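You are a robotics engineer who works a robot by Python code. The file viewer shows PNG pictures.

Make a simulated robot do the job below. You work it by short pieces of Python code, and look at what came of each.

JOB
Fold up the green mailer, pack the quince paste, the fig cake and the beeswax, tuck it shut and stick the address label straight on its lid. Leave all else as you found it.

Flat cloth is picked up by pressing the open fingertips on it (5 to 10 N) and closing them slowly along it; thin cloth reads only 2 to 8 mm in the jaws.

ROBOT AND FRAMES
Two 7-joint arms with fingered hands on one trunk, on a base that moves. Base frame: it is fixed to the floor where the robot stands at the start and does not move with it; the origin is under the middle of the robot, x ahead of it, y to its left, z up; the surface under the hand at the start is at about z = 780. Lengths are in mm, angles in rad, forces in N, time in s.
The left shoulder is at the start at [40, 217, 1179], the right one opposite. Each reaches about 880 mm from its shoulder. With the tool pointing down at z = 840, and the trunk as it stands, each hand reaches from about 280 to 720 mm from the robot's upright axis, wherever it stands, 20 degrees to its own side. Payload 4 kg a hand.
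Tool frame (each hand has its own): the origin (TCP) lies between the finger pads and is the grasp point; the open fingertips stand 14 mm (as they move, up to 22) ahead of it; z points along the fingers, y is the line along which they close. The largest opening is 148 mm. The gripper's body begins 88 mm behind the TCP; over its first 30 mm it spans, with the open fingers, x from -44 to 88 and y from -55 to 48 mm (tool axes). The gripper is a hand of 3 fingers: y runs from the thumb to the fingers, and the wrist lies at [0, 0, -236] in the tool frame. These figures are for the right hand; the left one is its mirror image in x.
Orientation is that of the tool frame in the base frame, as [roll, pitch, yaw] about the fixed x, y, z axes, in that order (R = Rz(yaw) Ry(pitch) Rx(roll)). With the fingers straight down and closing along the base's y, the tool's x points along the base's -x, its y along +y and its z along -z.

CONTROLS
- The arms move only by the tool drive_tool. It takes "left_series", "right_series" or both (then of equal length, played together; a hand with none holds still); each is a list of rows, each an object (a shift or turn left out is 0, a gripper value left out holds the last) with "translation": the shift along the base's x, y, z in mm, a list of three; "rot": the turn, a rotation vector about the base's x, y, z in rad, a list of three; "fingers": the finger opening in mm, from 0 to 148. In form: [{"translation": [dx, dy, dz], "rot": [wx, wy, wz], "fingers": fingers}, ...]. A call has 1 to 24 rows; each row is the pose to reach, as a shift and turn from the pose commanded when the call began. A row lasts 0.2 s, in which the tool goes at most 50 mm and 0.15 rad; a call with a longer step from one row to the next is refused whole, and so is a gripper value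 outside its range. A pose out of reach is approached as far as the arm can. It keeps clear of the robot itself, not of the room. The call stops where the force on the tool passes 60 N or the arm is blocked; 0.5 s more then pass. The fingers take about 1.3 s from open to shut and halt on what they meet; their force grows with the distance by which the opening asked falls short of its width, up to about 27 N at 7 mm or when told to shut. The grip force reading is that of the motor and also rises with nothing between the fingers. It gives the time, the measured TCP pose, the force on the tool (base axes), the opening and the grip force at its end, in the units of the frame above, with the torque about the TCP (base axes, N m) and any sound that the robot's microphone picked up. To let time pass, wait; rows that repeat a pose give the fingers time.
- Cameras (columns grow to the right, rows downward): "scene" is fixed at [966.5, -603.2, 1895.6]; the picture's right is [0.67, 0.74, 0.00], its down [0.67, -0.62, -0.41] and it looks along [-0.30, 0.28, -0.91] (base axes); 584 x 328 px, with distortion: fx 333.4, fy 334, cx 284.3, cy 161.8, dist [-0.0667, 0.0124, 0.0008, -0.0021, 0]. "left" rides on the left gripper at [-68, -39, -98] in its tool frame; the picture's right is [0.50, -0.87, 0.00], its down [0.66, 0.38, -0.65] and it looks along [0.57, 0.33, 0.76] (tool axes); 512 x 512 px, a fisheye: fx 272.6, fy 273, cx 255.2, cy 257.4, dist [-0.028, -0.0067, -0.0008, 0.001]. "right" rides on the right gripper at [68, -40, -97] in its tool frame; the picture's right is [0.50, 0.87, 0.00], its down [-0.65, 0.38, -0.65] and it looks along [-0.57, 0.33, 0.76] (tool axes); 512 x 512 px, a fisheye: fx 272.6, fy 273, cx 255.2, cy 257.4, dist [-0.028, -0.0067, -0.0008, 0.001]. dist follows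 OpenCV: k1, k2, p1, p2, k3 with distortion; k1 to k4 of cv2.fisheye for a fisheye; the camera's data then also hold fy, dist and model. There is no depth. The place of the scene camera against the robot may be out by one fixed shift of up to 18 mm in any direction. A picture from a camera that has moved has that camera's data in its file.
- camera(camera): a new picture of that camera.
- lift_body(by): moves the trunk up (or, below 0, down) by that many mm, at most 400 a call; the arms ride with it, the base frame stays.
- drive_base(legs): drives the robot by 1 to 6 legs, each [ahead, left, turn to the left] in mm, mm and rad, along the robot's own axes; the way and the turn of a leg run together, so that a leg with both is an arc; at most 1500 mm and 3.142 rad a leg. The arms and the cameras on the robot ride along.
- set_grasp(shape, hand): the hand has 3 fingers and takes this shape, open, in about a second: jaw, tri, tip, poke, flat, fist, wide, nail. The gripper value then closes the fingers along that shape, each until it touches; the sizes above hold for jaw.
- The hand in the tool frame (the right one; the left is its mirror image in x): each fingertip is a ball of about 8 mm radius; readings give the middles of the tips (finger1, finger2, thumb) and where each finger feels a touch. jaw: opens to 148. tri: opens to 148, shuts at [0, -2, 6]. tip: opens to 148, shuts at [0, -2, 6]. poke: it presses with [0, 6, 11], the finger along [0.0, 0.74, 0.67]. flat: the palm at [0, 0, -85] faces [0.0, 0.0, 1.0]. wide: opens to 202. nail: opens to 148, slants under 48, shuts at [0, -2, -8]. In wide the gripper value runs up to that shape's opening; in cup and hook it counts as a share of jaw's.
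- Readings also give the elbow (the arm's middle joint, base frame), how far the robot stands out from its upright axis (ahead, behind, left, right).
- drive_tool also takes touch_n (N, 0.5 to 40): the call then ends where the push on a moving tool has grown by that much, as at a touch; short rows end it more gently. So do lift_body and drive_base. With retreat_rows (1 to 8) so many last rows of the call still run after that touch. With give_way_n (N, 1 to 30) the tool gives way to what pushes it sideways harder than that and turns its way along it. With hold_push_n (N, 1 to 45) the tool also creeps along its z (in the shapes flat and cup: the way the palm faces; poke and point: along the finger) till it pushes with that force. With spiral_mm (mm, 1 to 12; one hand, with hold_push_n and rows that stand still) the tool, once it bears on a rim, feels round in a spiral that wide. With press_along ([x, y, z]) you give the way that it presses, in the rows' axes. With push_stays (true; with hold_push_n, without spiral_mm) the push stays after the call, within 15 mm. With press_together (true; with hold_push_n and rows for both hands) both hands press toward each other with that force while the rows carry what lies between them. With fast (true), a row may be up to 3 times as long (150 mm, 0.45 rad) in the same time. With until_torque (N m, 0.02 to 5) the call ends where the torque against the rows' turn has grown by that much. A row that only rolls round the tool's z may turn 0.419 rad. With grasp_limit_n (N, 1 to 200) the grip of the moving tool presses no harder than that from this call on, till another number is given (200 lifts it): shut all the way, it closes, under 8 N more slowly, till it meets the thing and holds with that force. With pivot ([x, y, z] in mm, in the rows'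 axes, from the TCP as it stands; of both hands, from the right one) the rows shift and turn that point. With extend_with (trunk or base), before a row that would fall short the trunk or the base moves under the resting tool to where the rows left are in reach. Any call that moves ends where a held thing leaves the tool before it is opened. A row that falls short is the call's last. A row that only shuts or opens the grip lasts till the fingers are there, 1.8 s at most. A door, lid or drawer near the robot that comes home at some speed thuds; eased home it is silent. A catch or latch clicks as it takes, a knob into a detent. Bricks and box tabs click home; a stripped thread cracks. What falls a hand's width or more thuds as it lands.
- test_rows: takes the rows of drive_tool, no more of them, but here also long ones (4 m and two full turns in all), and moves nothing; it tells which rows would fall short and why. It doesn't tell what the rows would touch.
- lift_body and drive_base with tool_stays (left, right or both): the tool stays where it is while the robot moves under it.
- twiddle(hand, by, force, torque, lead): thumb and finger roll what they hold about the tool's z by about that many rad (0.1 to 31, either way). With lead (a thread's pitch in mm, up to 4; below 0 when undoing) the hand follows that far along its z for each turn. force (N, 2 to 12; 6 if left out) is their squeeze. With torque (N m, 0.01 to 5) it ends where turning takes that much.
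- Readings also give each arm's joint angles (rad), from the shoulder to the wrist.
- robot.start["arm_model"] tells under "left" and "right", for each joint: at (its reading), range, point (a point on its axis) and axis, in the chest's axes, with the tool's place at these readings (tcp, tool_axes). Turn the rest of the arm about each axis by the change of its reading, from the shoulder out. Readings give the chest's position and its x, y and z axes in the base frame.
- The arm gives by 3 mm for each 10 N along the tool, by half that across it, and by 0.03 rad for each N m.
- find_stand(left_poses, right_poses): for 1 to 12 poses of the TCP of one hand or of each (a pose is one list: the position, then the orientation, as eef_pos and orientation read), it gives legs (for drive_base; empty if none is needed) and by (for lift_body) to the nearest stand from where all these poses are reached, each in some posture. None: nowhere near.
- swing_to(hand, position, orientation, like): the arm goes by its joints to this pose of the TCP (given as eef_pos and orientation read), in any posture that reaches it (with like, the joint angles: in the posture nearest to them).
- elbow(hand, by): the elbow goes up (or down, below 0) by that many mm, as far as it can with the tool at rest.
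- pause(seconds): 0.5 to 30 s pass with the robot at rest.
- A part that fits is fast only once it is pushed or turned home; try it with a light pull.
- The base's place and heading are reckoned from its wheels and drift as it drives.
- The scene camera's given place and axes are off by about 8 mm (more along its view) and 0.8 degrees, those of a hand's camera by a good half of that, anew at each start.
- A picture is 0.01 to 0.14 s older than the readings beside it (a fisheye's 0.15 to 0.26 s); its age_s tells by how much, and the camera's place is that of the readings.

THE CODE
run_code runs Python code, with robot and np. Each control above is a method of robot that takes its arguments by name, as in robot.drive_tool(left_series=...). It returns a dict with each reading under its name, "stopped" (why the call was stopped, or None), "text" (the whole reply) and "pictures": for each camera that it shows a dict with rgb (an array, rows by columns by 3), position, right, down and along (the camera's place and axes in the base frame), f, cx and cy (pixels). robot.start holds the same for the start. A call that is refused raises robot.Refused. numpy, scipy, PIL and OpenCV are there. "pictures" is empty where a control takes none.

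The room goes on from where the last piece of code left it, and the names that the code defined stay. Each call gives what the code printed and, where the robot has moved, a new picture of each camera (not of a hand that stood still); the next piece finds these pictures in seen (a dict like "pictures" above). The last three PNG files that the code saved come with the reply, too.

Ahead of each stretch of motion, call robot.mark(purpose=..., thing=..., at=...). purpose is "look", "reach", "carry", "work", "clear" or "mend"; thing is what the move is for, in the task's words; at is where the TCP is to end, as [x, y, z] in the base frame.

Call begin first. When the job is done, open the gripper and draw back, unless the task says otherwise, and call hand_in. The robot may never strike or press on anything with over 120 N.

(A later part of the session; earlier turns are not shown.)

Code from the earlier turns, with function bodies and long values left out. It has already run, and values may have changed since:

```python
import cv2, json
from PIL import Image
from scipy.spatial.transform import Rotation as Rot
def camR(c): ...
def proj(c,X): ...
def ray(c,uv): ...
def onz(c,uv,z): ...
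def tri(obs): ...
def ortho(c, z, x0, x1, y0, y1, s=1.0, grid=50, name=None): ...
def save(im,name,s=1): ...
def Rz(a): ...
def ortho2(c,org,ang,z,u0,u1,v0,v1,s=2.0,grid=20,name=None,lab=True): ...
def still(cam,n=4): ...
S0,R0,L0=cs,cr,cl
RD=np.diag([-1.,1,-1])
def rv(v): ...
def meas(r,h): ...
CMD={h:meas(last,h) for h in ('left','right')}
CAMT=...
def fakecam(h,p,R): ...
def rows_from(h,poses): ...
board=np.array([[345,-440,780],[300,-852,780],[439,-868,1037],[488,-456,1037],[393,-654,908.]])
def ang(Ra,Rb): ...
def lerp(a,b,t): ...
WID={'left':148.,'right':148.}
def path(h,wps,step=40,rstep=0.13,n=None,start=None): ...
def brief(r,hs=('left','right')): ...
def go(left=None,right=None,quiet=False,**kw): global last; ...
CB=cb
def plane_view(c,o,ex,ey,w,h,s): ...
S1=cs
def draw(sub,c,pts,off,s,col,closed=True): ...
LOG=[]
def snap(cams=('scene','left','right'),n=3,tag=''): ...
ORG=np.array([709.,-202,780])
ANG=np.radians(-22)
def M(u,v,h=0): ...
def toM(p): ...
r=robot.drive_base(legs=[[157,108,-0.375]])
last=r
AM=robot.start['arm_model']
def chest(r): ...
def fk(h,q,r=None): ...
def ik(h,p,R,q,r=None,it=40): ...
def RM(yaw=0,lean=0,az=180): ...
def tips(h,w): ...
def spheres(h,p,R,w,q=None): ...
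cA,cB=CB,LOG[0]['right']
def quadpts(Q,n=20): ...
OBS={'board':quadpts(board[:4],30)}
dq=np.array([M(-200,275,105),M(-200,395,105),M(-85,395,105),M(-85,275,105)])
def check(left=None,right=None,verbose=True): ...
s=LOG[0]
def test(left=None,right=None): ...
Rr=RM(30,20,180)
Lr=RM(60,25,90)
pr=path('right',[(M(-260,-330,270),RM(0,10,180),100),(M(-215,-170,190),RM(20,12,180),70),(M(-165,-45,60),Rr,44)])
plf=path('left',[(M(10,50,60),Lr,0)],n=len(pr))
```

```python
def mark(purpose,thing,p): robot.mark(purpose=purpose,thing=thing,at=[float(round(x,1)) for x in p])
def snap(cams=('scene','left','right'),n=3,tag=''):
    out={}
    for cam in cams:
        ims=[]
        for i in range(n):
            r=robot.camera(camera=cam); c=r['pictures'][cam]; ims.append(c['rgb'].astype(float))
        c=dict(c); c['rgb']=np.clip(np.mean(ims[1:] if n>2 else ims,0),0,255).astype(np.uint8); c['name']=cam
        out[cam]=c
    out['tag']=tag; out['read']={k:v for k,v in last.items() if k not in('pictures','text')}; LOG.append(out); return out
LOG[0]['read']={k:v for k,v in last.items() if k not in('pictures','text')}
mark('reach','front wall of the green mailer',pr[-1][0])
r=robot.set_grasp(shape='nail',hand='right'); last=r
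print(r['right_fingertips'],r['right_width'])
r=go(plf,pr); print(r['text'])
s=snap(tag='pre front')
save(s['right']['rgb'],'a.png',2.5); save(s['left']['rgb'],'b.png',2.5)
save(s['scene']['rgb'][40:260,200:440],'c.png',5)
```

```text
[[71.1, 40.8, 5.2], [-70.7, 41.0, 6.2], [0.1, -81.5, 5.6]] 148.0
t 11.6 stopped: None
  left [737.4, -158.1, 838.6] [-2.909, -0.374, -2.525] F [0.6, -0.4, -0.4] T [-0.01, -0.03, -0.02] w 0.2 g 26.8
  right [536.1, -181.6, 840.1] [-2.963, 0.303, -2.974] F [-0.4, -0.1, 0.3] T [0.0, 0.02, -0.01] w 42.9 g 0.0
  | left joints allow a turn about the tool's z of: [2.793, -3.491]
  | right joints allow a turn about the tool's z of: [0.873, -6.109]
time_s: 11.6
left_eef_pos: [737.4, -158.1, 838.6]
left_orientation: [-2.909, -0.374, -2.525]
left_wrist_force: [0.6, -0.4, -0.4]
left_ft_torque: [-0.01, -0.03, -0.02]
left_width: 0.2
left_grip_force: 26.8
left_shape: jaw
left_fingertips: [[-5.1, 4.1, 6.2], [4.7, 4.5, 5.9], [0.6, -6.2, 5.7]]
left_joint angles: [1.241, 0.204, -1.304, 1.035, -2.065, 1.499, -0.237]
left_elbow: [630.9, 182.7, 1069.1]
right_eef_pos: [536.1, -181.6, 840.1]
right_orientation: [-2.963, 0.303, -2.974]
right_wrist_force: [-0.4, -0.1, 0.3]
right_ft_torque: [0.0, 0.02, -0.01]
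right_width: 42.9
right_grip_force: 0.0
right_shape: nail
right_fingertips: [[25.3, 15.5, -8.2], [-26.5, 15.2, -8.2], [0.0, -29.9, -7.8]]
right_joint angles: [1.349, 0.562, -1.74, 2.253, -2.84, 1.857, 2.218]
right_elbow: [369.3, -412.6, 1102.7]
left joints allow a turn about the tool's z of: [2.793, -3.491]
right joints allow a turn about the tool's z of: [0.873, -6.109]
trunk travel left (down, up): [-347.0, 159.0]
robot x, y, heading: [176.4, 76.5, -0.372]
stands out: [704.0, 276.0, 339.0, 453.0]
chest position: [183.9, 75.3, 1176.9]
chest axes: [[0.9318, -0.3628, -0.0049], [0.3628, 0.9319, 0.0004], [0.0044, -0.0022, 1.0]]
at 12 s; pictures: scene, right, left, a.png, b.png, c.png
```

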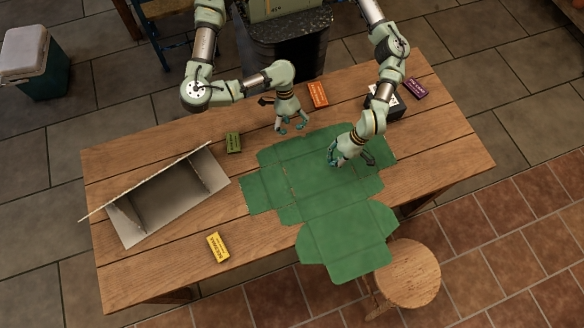

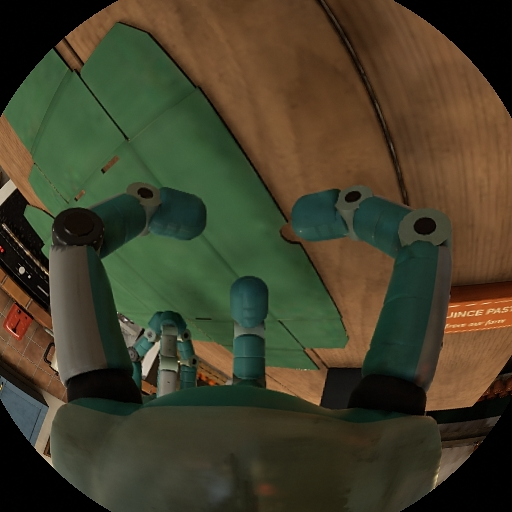

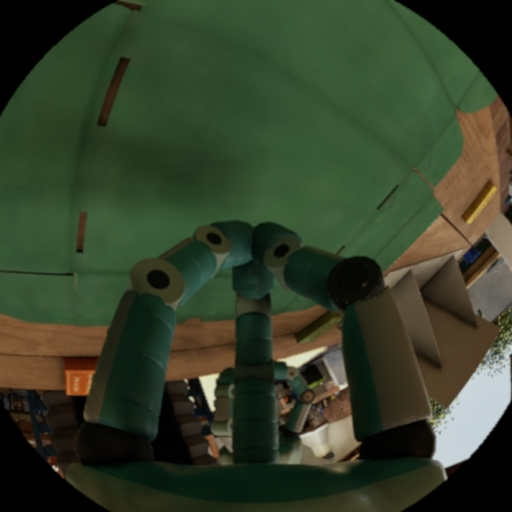

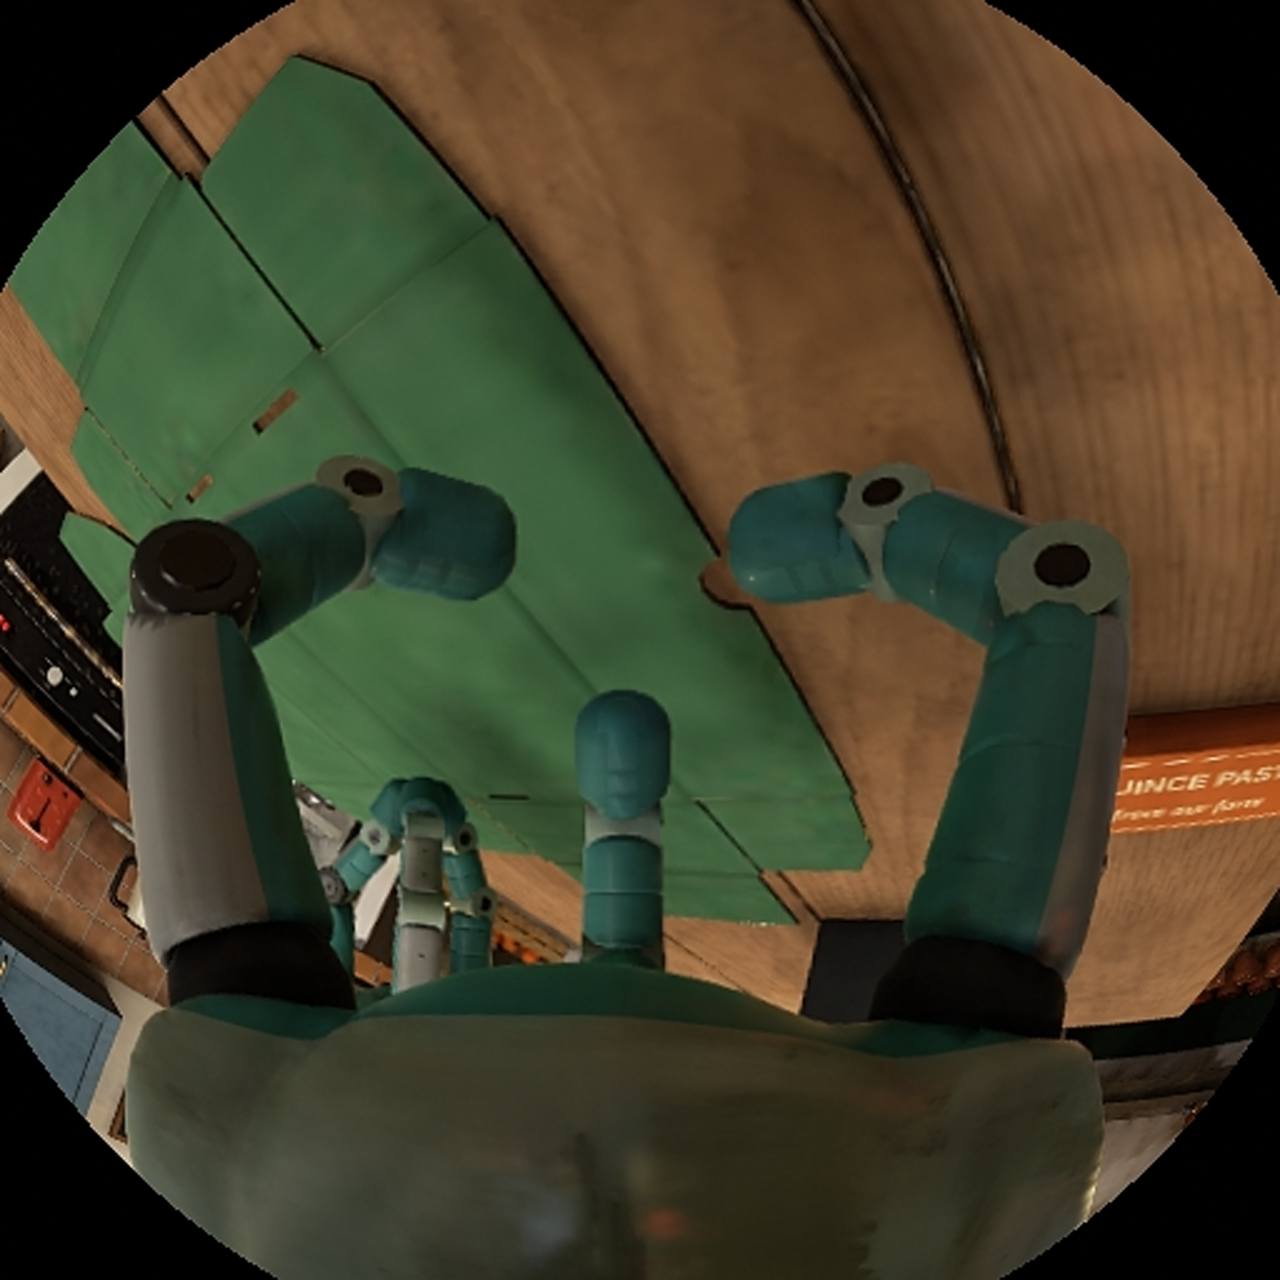

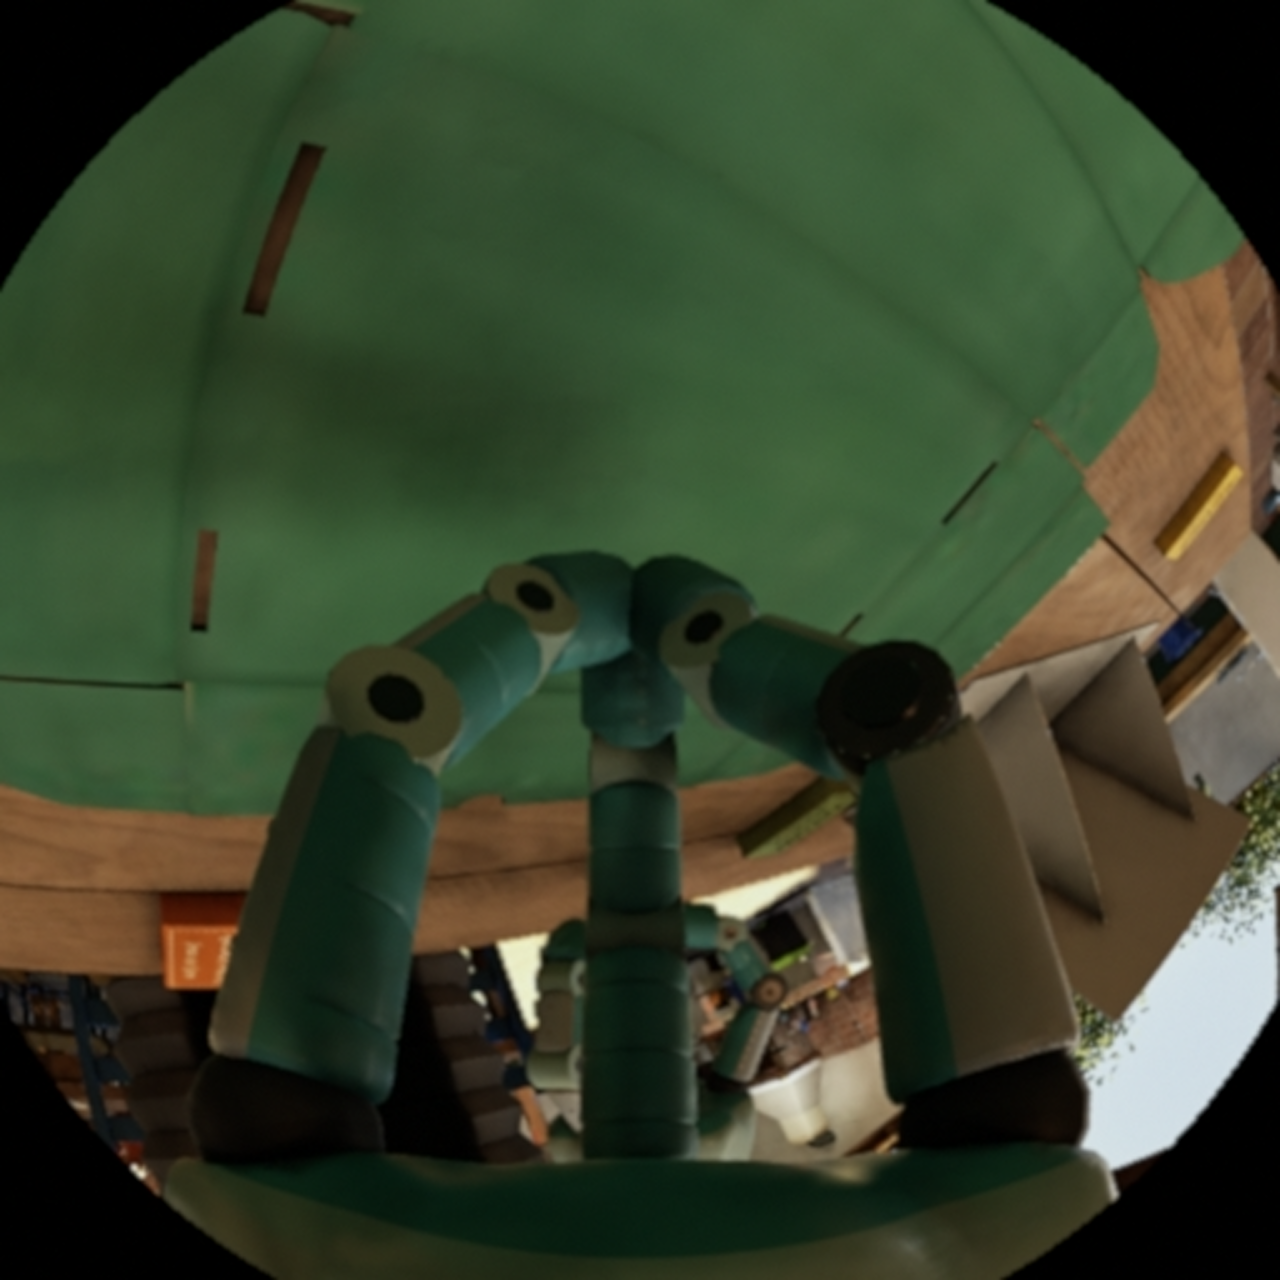

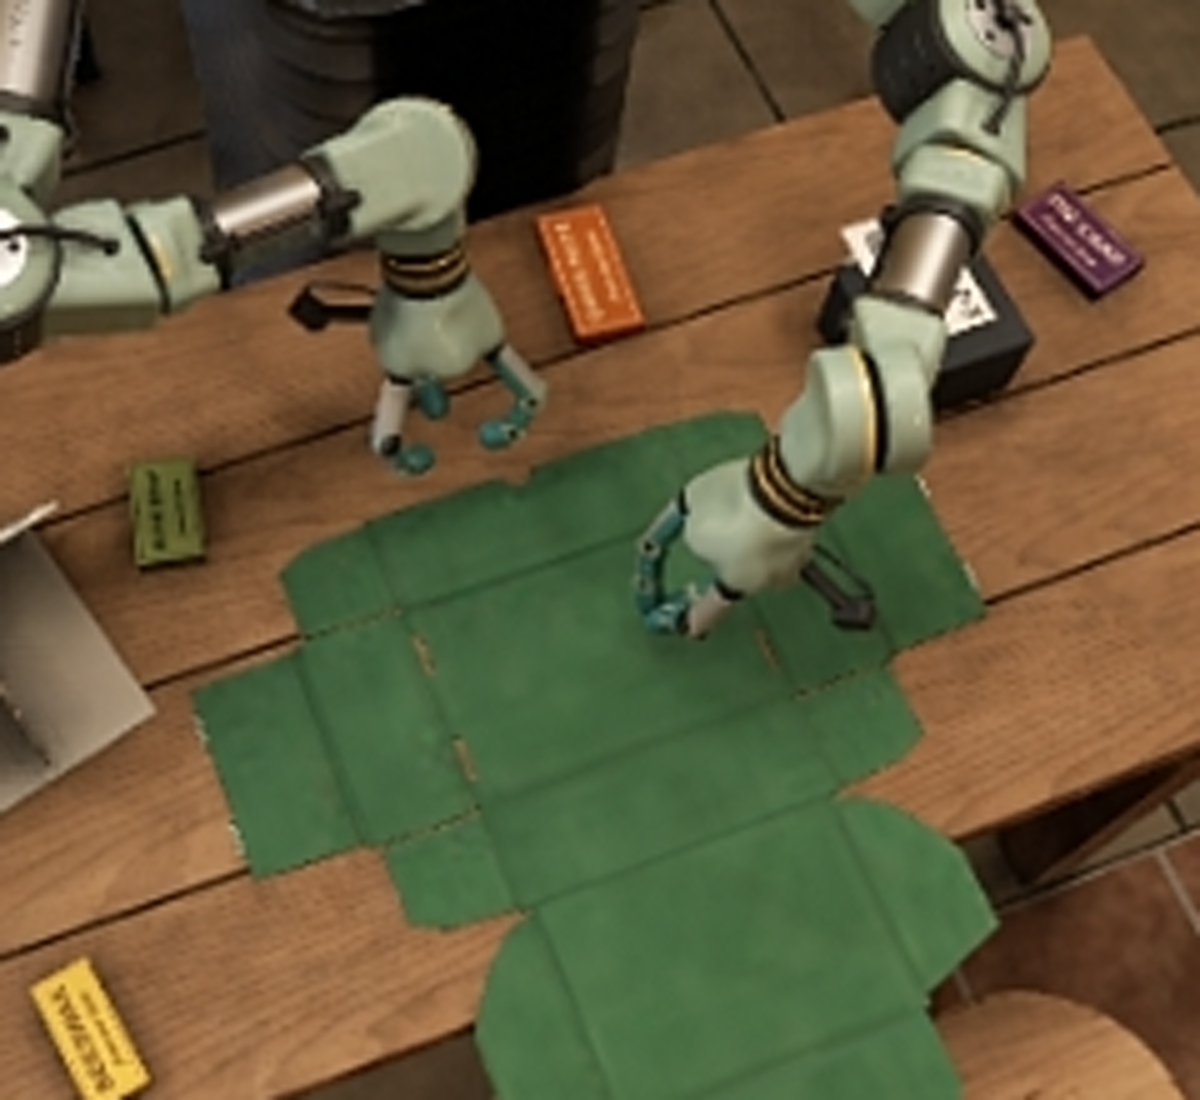

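```python
from scipy.optimize import least_squares
from scipy.ndimage import map_coordinates, gaussian_filter
def green(c):
    if 'gr' not in c:
        im=c['rgb'].astype(float); c['gr']=(im[...,1]-np.maximum(im[...,0],im[...,2]))/(im.sum(-1)/3+25)
    return c['gr']
CAL={'scene':np.zeros(6),'left':np.zeros(6),'right':np.zeros(6)}
def cal(c,d=None,name=None,odo=None):
    d=CAL[name or c['name']] if d is None else d
    A=camR(c); o=dict(c); o['position']=c['position']+A.T@d[:3]
    A=rv(d[3:]/1000)@A
    if odo is not None:
        Q=Rz(odo[2]/1000); o['position']=Q@o['position']+np.r_[odo[:2],0]; A=A@Q.T
    o['right'],o['down'],o['along']=A; return o
for c,nm in ((S0,'scene'),(S1,'scene'),(R0,'right'),(L0,'left'),(CB,'right')): c['name']=nm
names=['uf','ve','ue','vi','ui0','ui1','ut','vt','vd','ud0','vd0','ud1','vs','us0','us1','ue1']
g0=dict(uf=157,ve=196,ue=154.5,vi=283,ui0=76,ui1=74,ut=385,vt=109,vd=181,ud0=306,vd0=120,ud1=283,vs=118,us0=26,us1=59,ue1=151)
def edges(g):
    E=[]
    for s in (1,-1):
        E+=[((-g['uf'],s*18),(-g['uf'],s*115)),((-g['ue'],s*126),(-g['ue1'],s*166))]
        E+=[((-135,s*g['ve']),(-88,s*g['ve'])),((135,s*g['ve']),(88,s*g['ve'])),((g['ue'],s*140),(g['ue1'],s*166))]
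        E+=[((-g['ui0'],s*213),(-g['ui1'],s*278)),((g['ui0'],s*213),(g['ui1'],s*278))]
        E+=[((-20,s*g['vi']),(20,s*g['vi'])),((-70,s*g['vi']),(-60,s*g['vi'])),((70,s*g['vi']),(60,s*g['vi']))]
        E+=[((g['ut'],0),(g['ut'],s*85)),((320,s*g['vt']),(362,s*g['vt'])),((230,s*g['vd']),(278,s*g['vd']))]
    return E
def esamples(g,n=7):
    Pp=[];N=[]
    for a,b in edges(g):
        a=np.array(a,float); b=np.array(b,float); d=(b-a)/np.linalg.norm(b-a); nn=np.array([d[1],-d[0]])
        mid=(a+b)/2
        ref=np.array([0,0]) if mid[0]<100 else (np.array([110,0]) if mid[0]<200 else np.array([260,0]))
        if abs(nn[0])>0.9 and abs(mid[1])>205: ref=np.array([0,mid[1]])
        if nn@(mid-ref)<0: nn=-nn
        for t in np.linspace(0,1,n): Pp.append(a+(b-a)*t); N.append(nn)
    return np.array(Pp),np.array(N)
def W(uv,pose): 
    c,s=np.cos(pose[2]),np.sin(pose[2]); uv=np.asarray(uv,float)
    return np.stack([pose[0]+uv[...,0]*c-uv[...,1]*s,pose[1]+uv[...,0]*s+uv[...,1]*c,np.full(uv.shape[:-1],pose[3])],-1)
def measure(c,g,pose,rng):
    Pp,N=esamples(g); G=green(c); out=[]
    t=np.linspace(-rng,rng,81)
    for i,(p,n) in enumerate(zip(Pp,N)):
        uv=proj(c,W(p+t[:,None]*n,pose))
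        if uv.min()<2 or uv[:,0].max()>G.shape[1]-3 or uv[:,1].max()>G.shape[0]-3: continue
        if c['model']=='fisheye' and np.hypot(*(uv-[255,257]).T).max()>280: continue
        if np.linalg.norm(uv[0]-uv[-1])<3.5: continue
        v=map_coordinates(G,[uv[:,1],uv[:,0]],order=1)
        if v[:6].min()<0.15 or v[-6:].max()>-0.15: continue
        k=np.where(v<v[:6].mean()*0.3)[0][0]
        if v[k+8:].max(initial=-1)>0.1: continue
        out.append((i,uv[k]*0.5+uv[k-1]*0.5))
    return out
views=[(S1,0),(R0,0),(L0,0),(CB,0),(LOG[0]['left'],1),(LOG[0]['right'],1),(LOG[1]['left'],1),(LOG[1]['right'],1)]
for c,_ in views: green(c)
def unpack(x): return {'scene':x[0:6],'left':x[6:12],'right':x[12:18]},x[18:21],np.array([x[21],x[22],x[23]/1000,x[24]]),dict(zip(names,x[25:]))
X0=np.r_[np.zeros(21),709,-202,ANG*1000,782,[g0[k] for k in names]]
SIG=np.r_[[10]*3,[12]*3,[3]*3,[7]*3,[3]*3,[7]*3,4,4,6,30,30,50,5,[4]*len(names)]
def vcam(c,after,C,odo): return cal(c,C[c['name']],odo=(odo if (not after and c['name']!='scene') else None))
def solve(x,views,rngs=(22,14,8,6),extra=None):
    for rng in rngs:
        C,odo,pose,g=unpack(x)
        meas_=[measure(vcam(c,a,C,odo),g,pose,rng) for c,a in views]
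        def res(x):
            C,odo,pose,g=unpack(x); Pp,N=esamples(g); o=[]
            for (c,a),m in zip(views,meas_):
                if not m: continue
                cc=vcam(c,a,C,odo); idx=[i for i,_ in m]; uv=np.array([u for _,u in m])
                T=np.c_[-N[idx,1],N[idx,0]]
                p0=proj(cc,W(Pp[idx],pose)); d=proj(cc,W(Pp[idx]+T,pose))-p0; d/=np.linalg.norm(d,axis=1,keepdims=True)
                o.append(((uv-p0)[:,0]*d[:,1]-(uv-p0)[:,1]*d[:,0])/0.9)
            o.append((x-X0)/SIG)
            if extra: o.append(extra(x))
            return np.concatenate(o)
        sol=least_squares(res,x,loss='soft_l1',x_scale=SIG); x=sol.x
        print(rng,[len(m) for m in meas_],np.median(np.abs(sol.fun)).round(2))
    return x
XS=solve(X0.copy(),views)
C,odo,pose,g=unpack(XS); np.set_printoptions(suppress=True,precision=2,linewidth=160)
print(C,odo,pose,np.degrees(pose[2]),{k:round(v,1) for k,v in g.items()})
```

```text
code12:71: RuntimeWarning: invalid value encountered in divide
  p0=proj(cc,W(Pp[idx],pose)); d=proj(cc,W(Pp[idx]+T,pose))-p0; d/=np.linalg.norm(d,axis=1,keepdims=True)
22 [174, 101, 13, 62, 67, 34, 53, 75] 0.18
14 [182, 106, 13, 45, 69, 30, 56, 89] 0.15
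8 [179, 104, 14, 38, 70, 20, 41, 88] 0.14
6 [24, 93, 14, 25, 70, 20, 36, 65] 0.15
{'scene': array([ 2.16,  1.96, -0.84,  3.6 , -3.9 , -0.03]), 'left': array([ 0.39, -3.23,  0.58,  5.61, -2.67, -7.38]), 'right': array([ 2.84,  7.24, -8.51, -4.63, -2.27,  7.88])} [ 2.46  3.17 -1.07] [ 714.81 -198.82   -0.38  784.29] -21.524800471690153 {'uf': np.float64(158.8), 've': np.float64(198.2), 'ue': np.float64(157.0), 'vi': np.float64(288.6), 'ui0': np.float64(76.7), 'ui1': np.float64(74.3), 'ut': np.float64(384.6), 'vt': np.float64(108.7), 'vd': np.float64(181.5), 'ud0': np.float64(306.0), 'vd0': np.float64(120.0), 'ud1': np.float64(283.0), 'vs': np.float64(118.0), 'us0': np.float64(26.0), 'us1': np.float64(59.0), 'ue1': np.float64(153.7)}
at 12 s; pictures: none, as the robot has not moved
```

```python
CAL.update(C)
def polyw(c,pts,n=12,closed=False):
    pts=np.asarray(pts,float)
    if closed: pts=np.r_[pts,pts[:1]]
    return proj(c,np.concatenate([np.linspace(a,b,n) for a,b in zip(pts,pts[1:])]))
def show(c,lines=(),balls=(),s=2.5,crop=None,gain=1.0,name=None,col=(255,255,0)):
    x0,y0,x1,y1=crop or (0,0,c['rgb'].shape[1],c['rgb'].shape[0])
    im=np.clip(c['rgb'][y0:y1,x0:x1].astype(float)*gain,0,255).astype(np.uint8)
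    im=cv2.resize(im,None,fx=s,fy=s,interpolation=cv2.INTER_CUBIC)
    def dr(uv,col):
        ok=uv[:,0]>-900; uv=((uv-[x0,y0]+0.5)*s-0.5)*16
        for i in range(len(uv)-1):
            if ok[i] and ok[i+1]: cv2.line(im,tuple(uv[i].astype(int)),tuple(uv[i+1].astype(int)),col,1,cv2.LINE_AA,4)
    for L in lines: dr(polyw(c,L),col)
    for p,rad in balls:
        d=p-c['position']; d/=np.linalg.norm(d); e1=np.cross(d,[0.3,0.2,1]); e1/=np.linalg.norm(e1); e2=np.cross(d,e1); t=np.linspace(0,2*np.pi,25)[:,None]
        dr(proj(c,p+rad*(np.cos(t)*e1+np.sin(t)*e2)),(255,60,255))
    if name: Image.fromarray(im).save(name)
    return im
def tipballs(rd):
    B=[]
    for h in('left','right'):
        p,R=meas(rd,h); B+=[(p+R@np.array(t),8) for t in rd[h+'_fingertips']]
    return B
lines=[W(np.array(e),pose) for e in edges(g)]+[W(np.array([[a*26,b*118],[a*59,b*118]]),pose) for a in(1,-1) for b in(1,-1)]
lines+=[W(np.array([[a*79,-124],[a*79,124]]),pose) for a in(1,-1)]+[W(np.array([[-79,a*124],[79,a*124]]),pose) for a in(1,-1)]
s=LOG[1]
show(cal(s['right']),lines,tipballs(s['read']),name='a.png',gain=1.4); show(cal(s['left']),lines,tipballs(s['read']),name='b.png',gain=1.6)
show(cal(s['scene']),lines,tipballs(s['read']),s=5,crop=(200,40,440,300),name='c.png');
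```

```text
at 12 s; pictures: a.png, b.png, c.png
```

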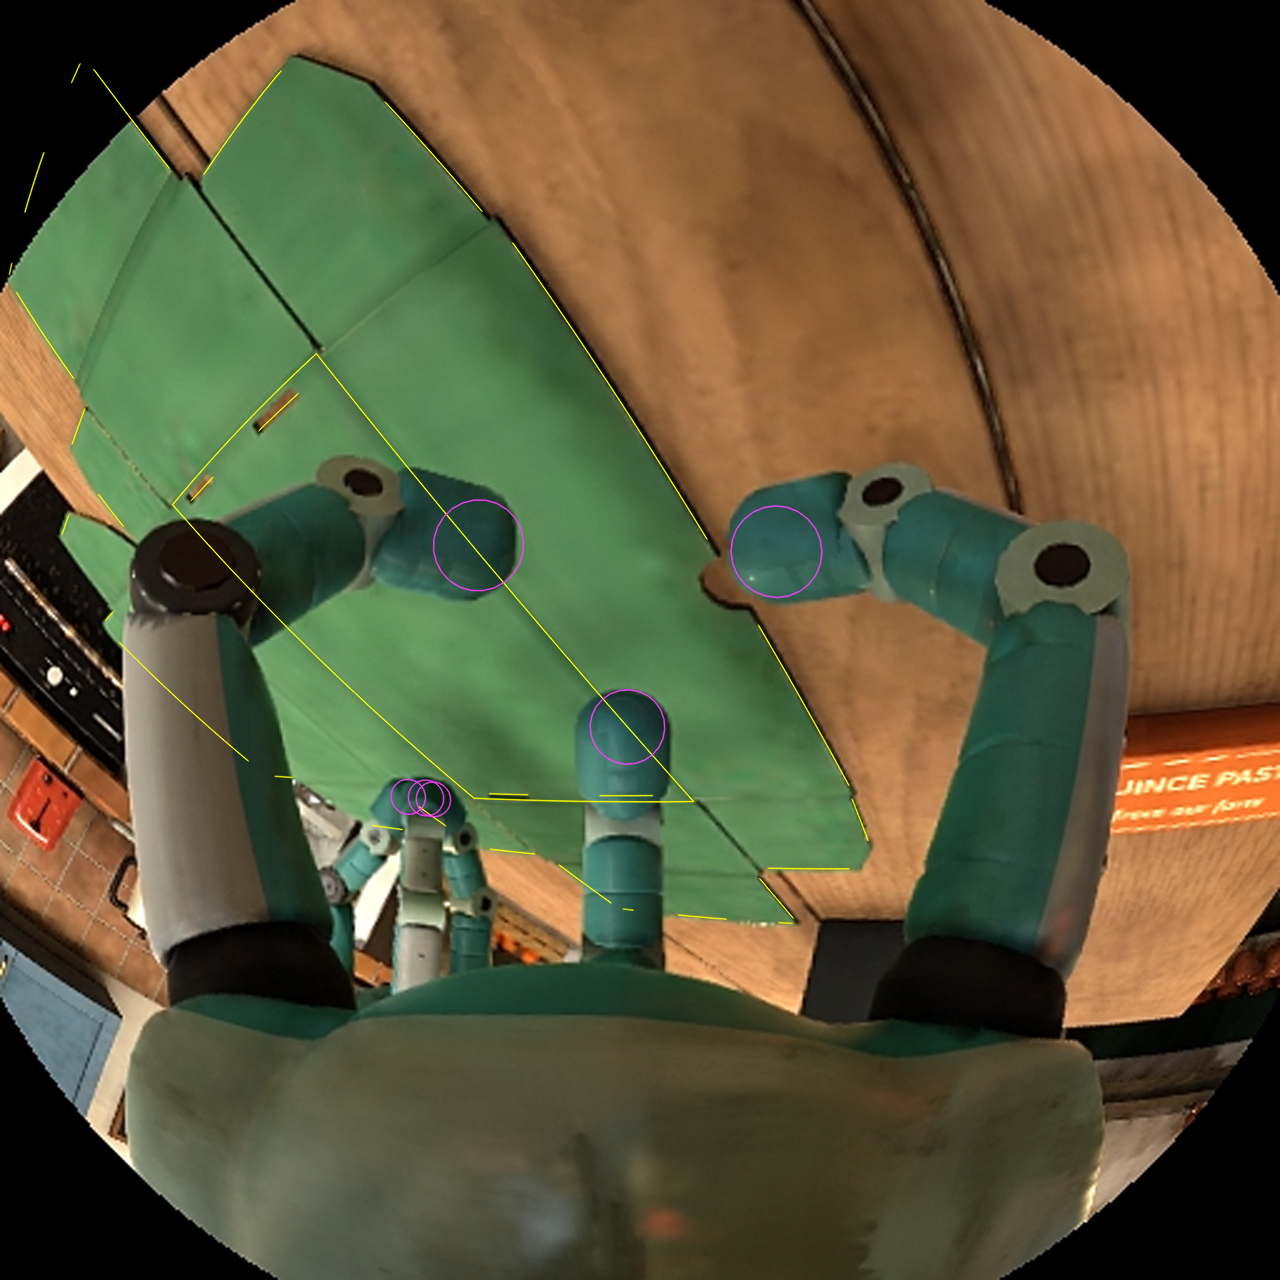

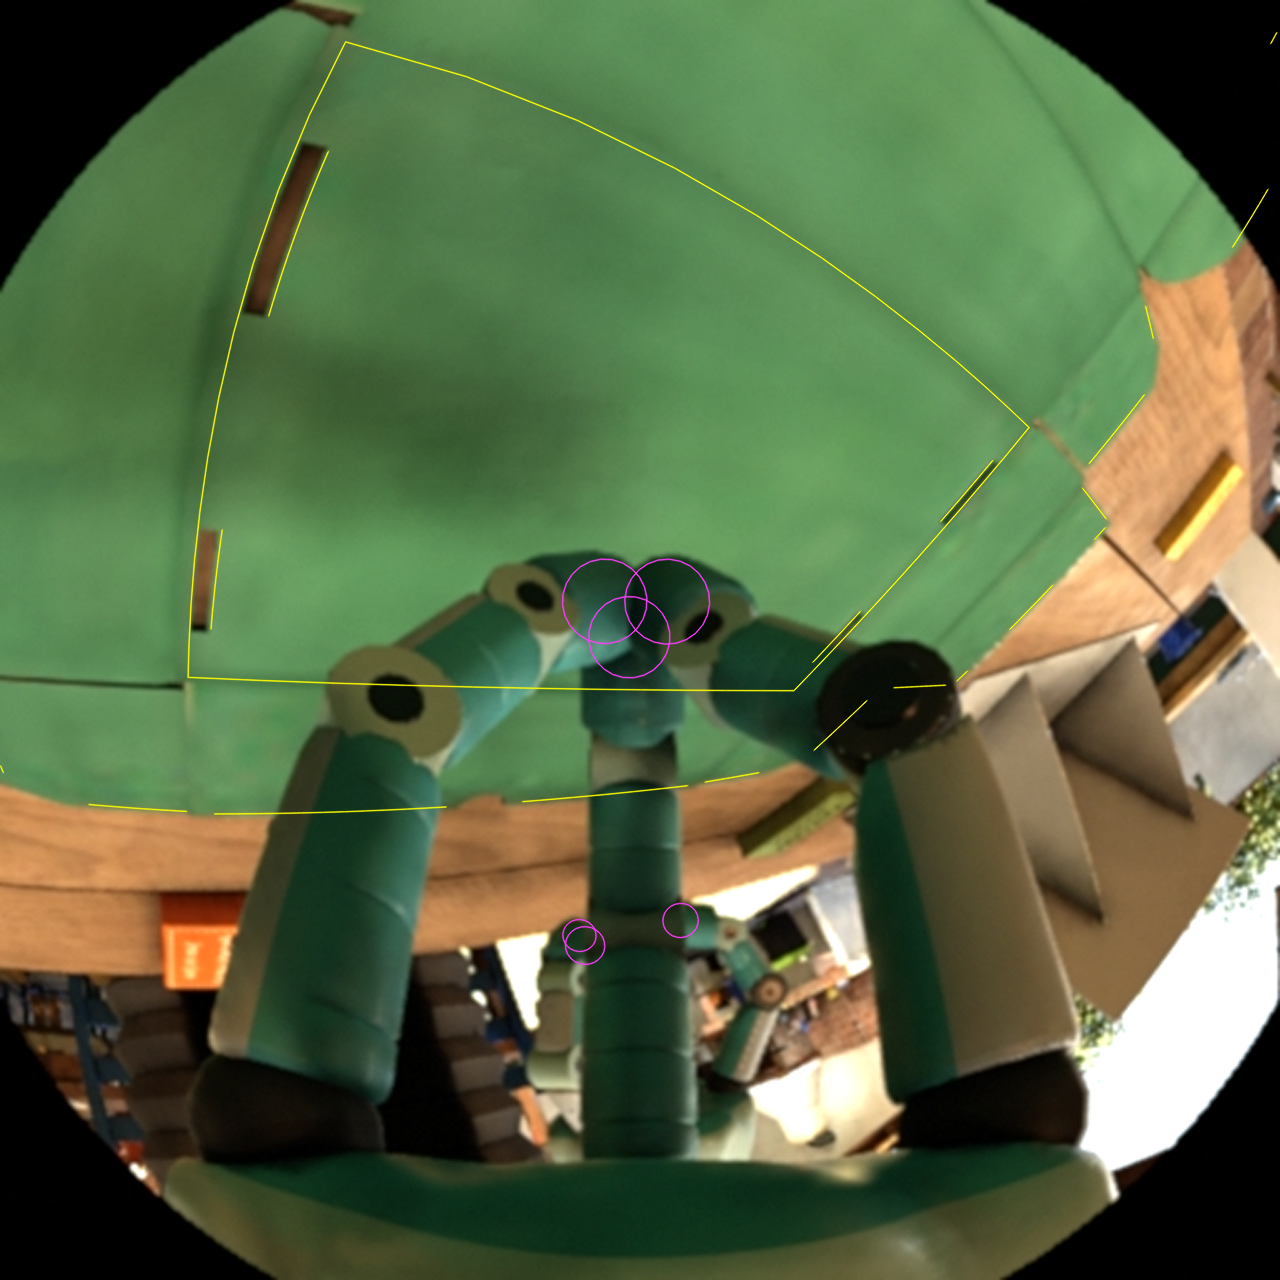

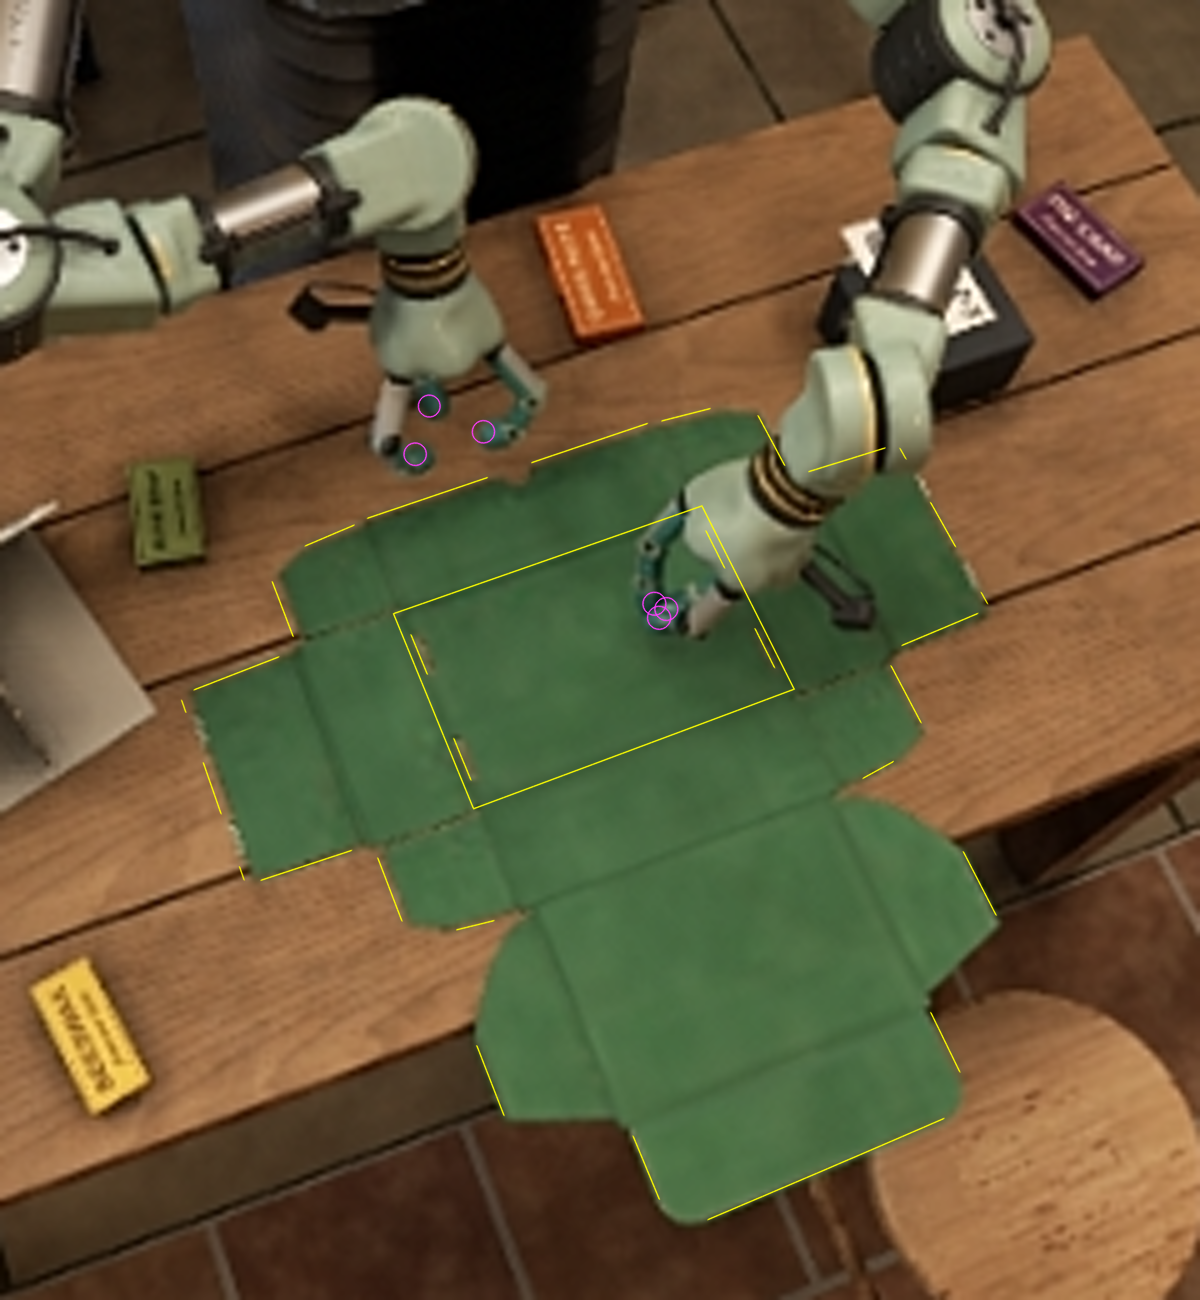

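```python
_measure=measure
def measure(c,g,pose,rng): return _measure(c,g,pose,max(rng,12) if c['name']=='scene' else rng)
XS=solve(XS,views,(8,7))
C,odo,pose,g=unpack(XS); CAL.update(C)
print(C,odo,pose,np.degrees(pose[2]),{k:float(round(v,1)) for k,v in g.items()})
ORG=np.array([pose[0],pose[1],pose[3]-2]); ANG=pose[2]
a=ortho2(cal(LOG[1]['left']),ORG,ANG,pose[3],-170,170,20,230,4,10)
b=ortho2(cal(LOG[1]['right']),ORG,ANG,pose[3],-170,170,-300,-90,4,10)
save(np.clip(np.hstack([a,b])*1.6,0,255).astype(np.uint8),'a.png')
ortho2(cal(S1),ORG,ANG,pose[3],-180,400,-300,300,2.2,20,'b.png');
def fingergeo(h,pts):
    ct=cal(dict(fakecam(h,np.zeros(3),np.eye(3)),name=h)); sx=1 if h=='right' else -1
    for nm,fing,uv,off in pts:
        d1=np.array([0.866*sx,0.5,0]) if fing==1 else np.array([0,-1.,0]); n1=np.array([0.5*sx,-0.866,0]) if fing==1 else np.array([sx*1.,0,0])
        w=ray(ct,uv)[0]; tt=(off-ct['position']@n1)/(w@n1); X=ct['position']+w*tt; print(h,nm,fing,'r %.1f z %.1f dist %.0f'%(X@d1,X[2],tt))
fingergeo('right',[('nail dip',1,(352,196),10.5),('nail pip',1,(424.5,226),12),('nail dip',3,(145,192.5),10.5),('nail pip',3,(79,224),12),('open dip',1,(412.5,170),10.5),('open pip',1,(429.5,226),12),('open dip',3,(87,169.5),10.5),('base',1,(386,392),0),('base',3,(104,390),0)])
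fingergeo('left',[('shut dip',1,(213.5,238),10.5),('shut pip',1,(158,279),12),('shut dip',3,(281,250.5),10.5),('shut pip',3,(353,277),12),('open dip',1,(78,192),10.5),('open pip',1,(61,262),12)])
```

```text
8 [167, 104, 14, 38, 70, 20, 36, 90] 0.15
7 [182, 104, 14, 31, 70, 20, 34, 83] 0.14
{'scene': array([  4.27,   2.53, -30.78,   2.4 ,   2.46,   8.66]), 'left': array([ 0.25, -3.39,  1.74,  5.13, -3.52, -6.75]), 'right': array([ 2.88,  7.09, -7.87, -4.76, -3.06,  8.31])} [ 2.64  2.6  -0.62] [ 714.73 -198.41   -0.37  783.79] -21.479447275696874 {'uf': 158.4, 've': 198.0, 'ue': 156.6, 'vi': 288.4, 'ui0': 76.5, 'ui1': 74.2, 'ut': 392.0, 'vt': 109.8, 'vd': 185.7, 'ud0': 306.0, 'vd0': 120.0, 'ud1': 283.0, 'vs': 118.0, 'us0': 26.0, 'us1': 59.0, 'ue1': 153.3}
right nail dip 1 r 52.6 z -17.1 dist 109
right nail pip 1 r 67.8 z -49.8 dist 85
right nail dip 3 r 53.7 z -15.7 dist 112
right nail pip 3 r 66.1 z -48.6 dist 89
right open dip 1 r 81.0 z -16.8 dist 115
right open pip 1 r 69.2 z -50.7 dist 85
right open dip 3 r 81.2 z -17.5 dist 117
right base 1 r 40.7 z -87.6 dist 72
right base 3 r 40.7 z -88.5 dist 74
left shut dip 1 r 22.0 z -12.5 dist 102
left shut pip 1 r 36.6 z -42.4 dist 78
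left shut dip 3 r 18.8 z -18.2 dist 98
left shut pip 3 r 39.7 z -43.6 dist 76
left open dip 1 r 75.8 z -18.9 dist 102
left open pip 1 r 64.0 z -50.4 dist 77
at 12 s; pictures: a.png, b.png
```

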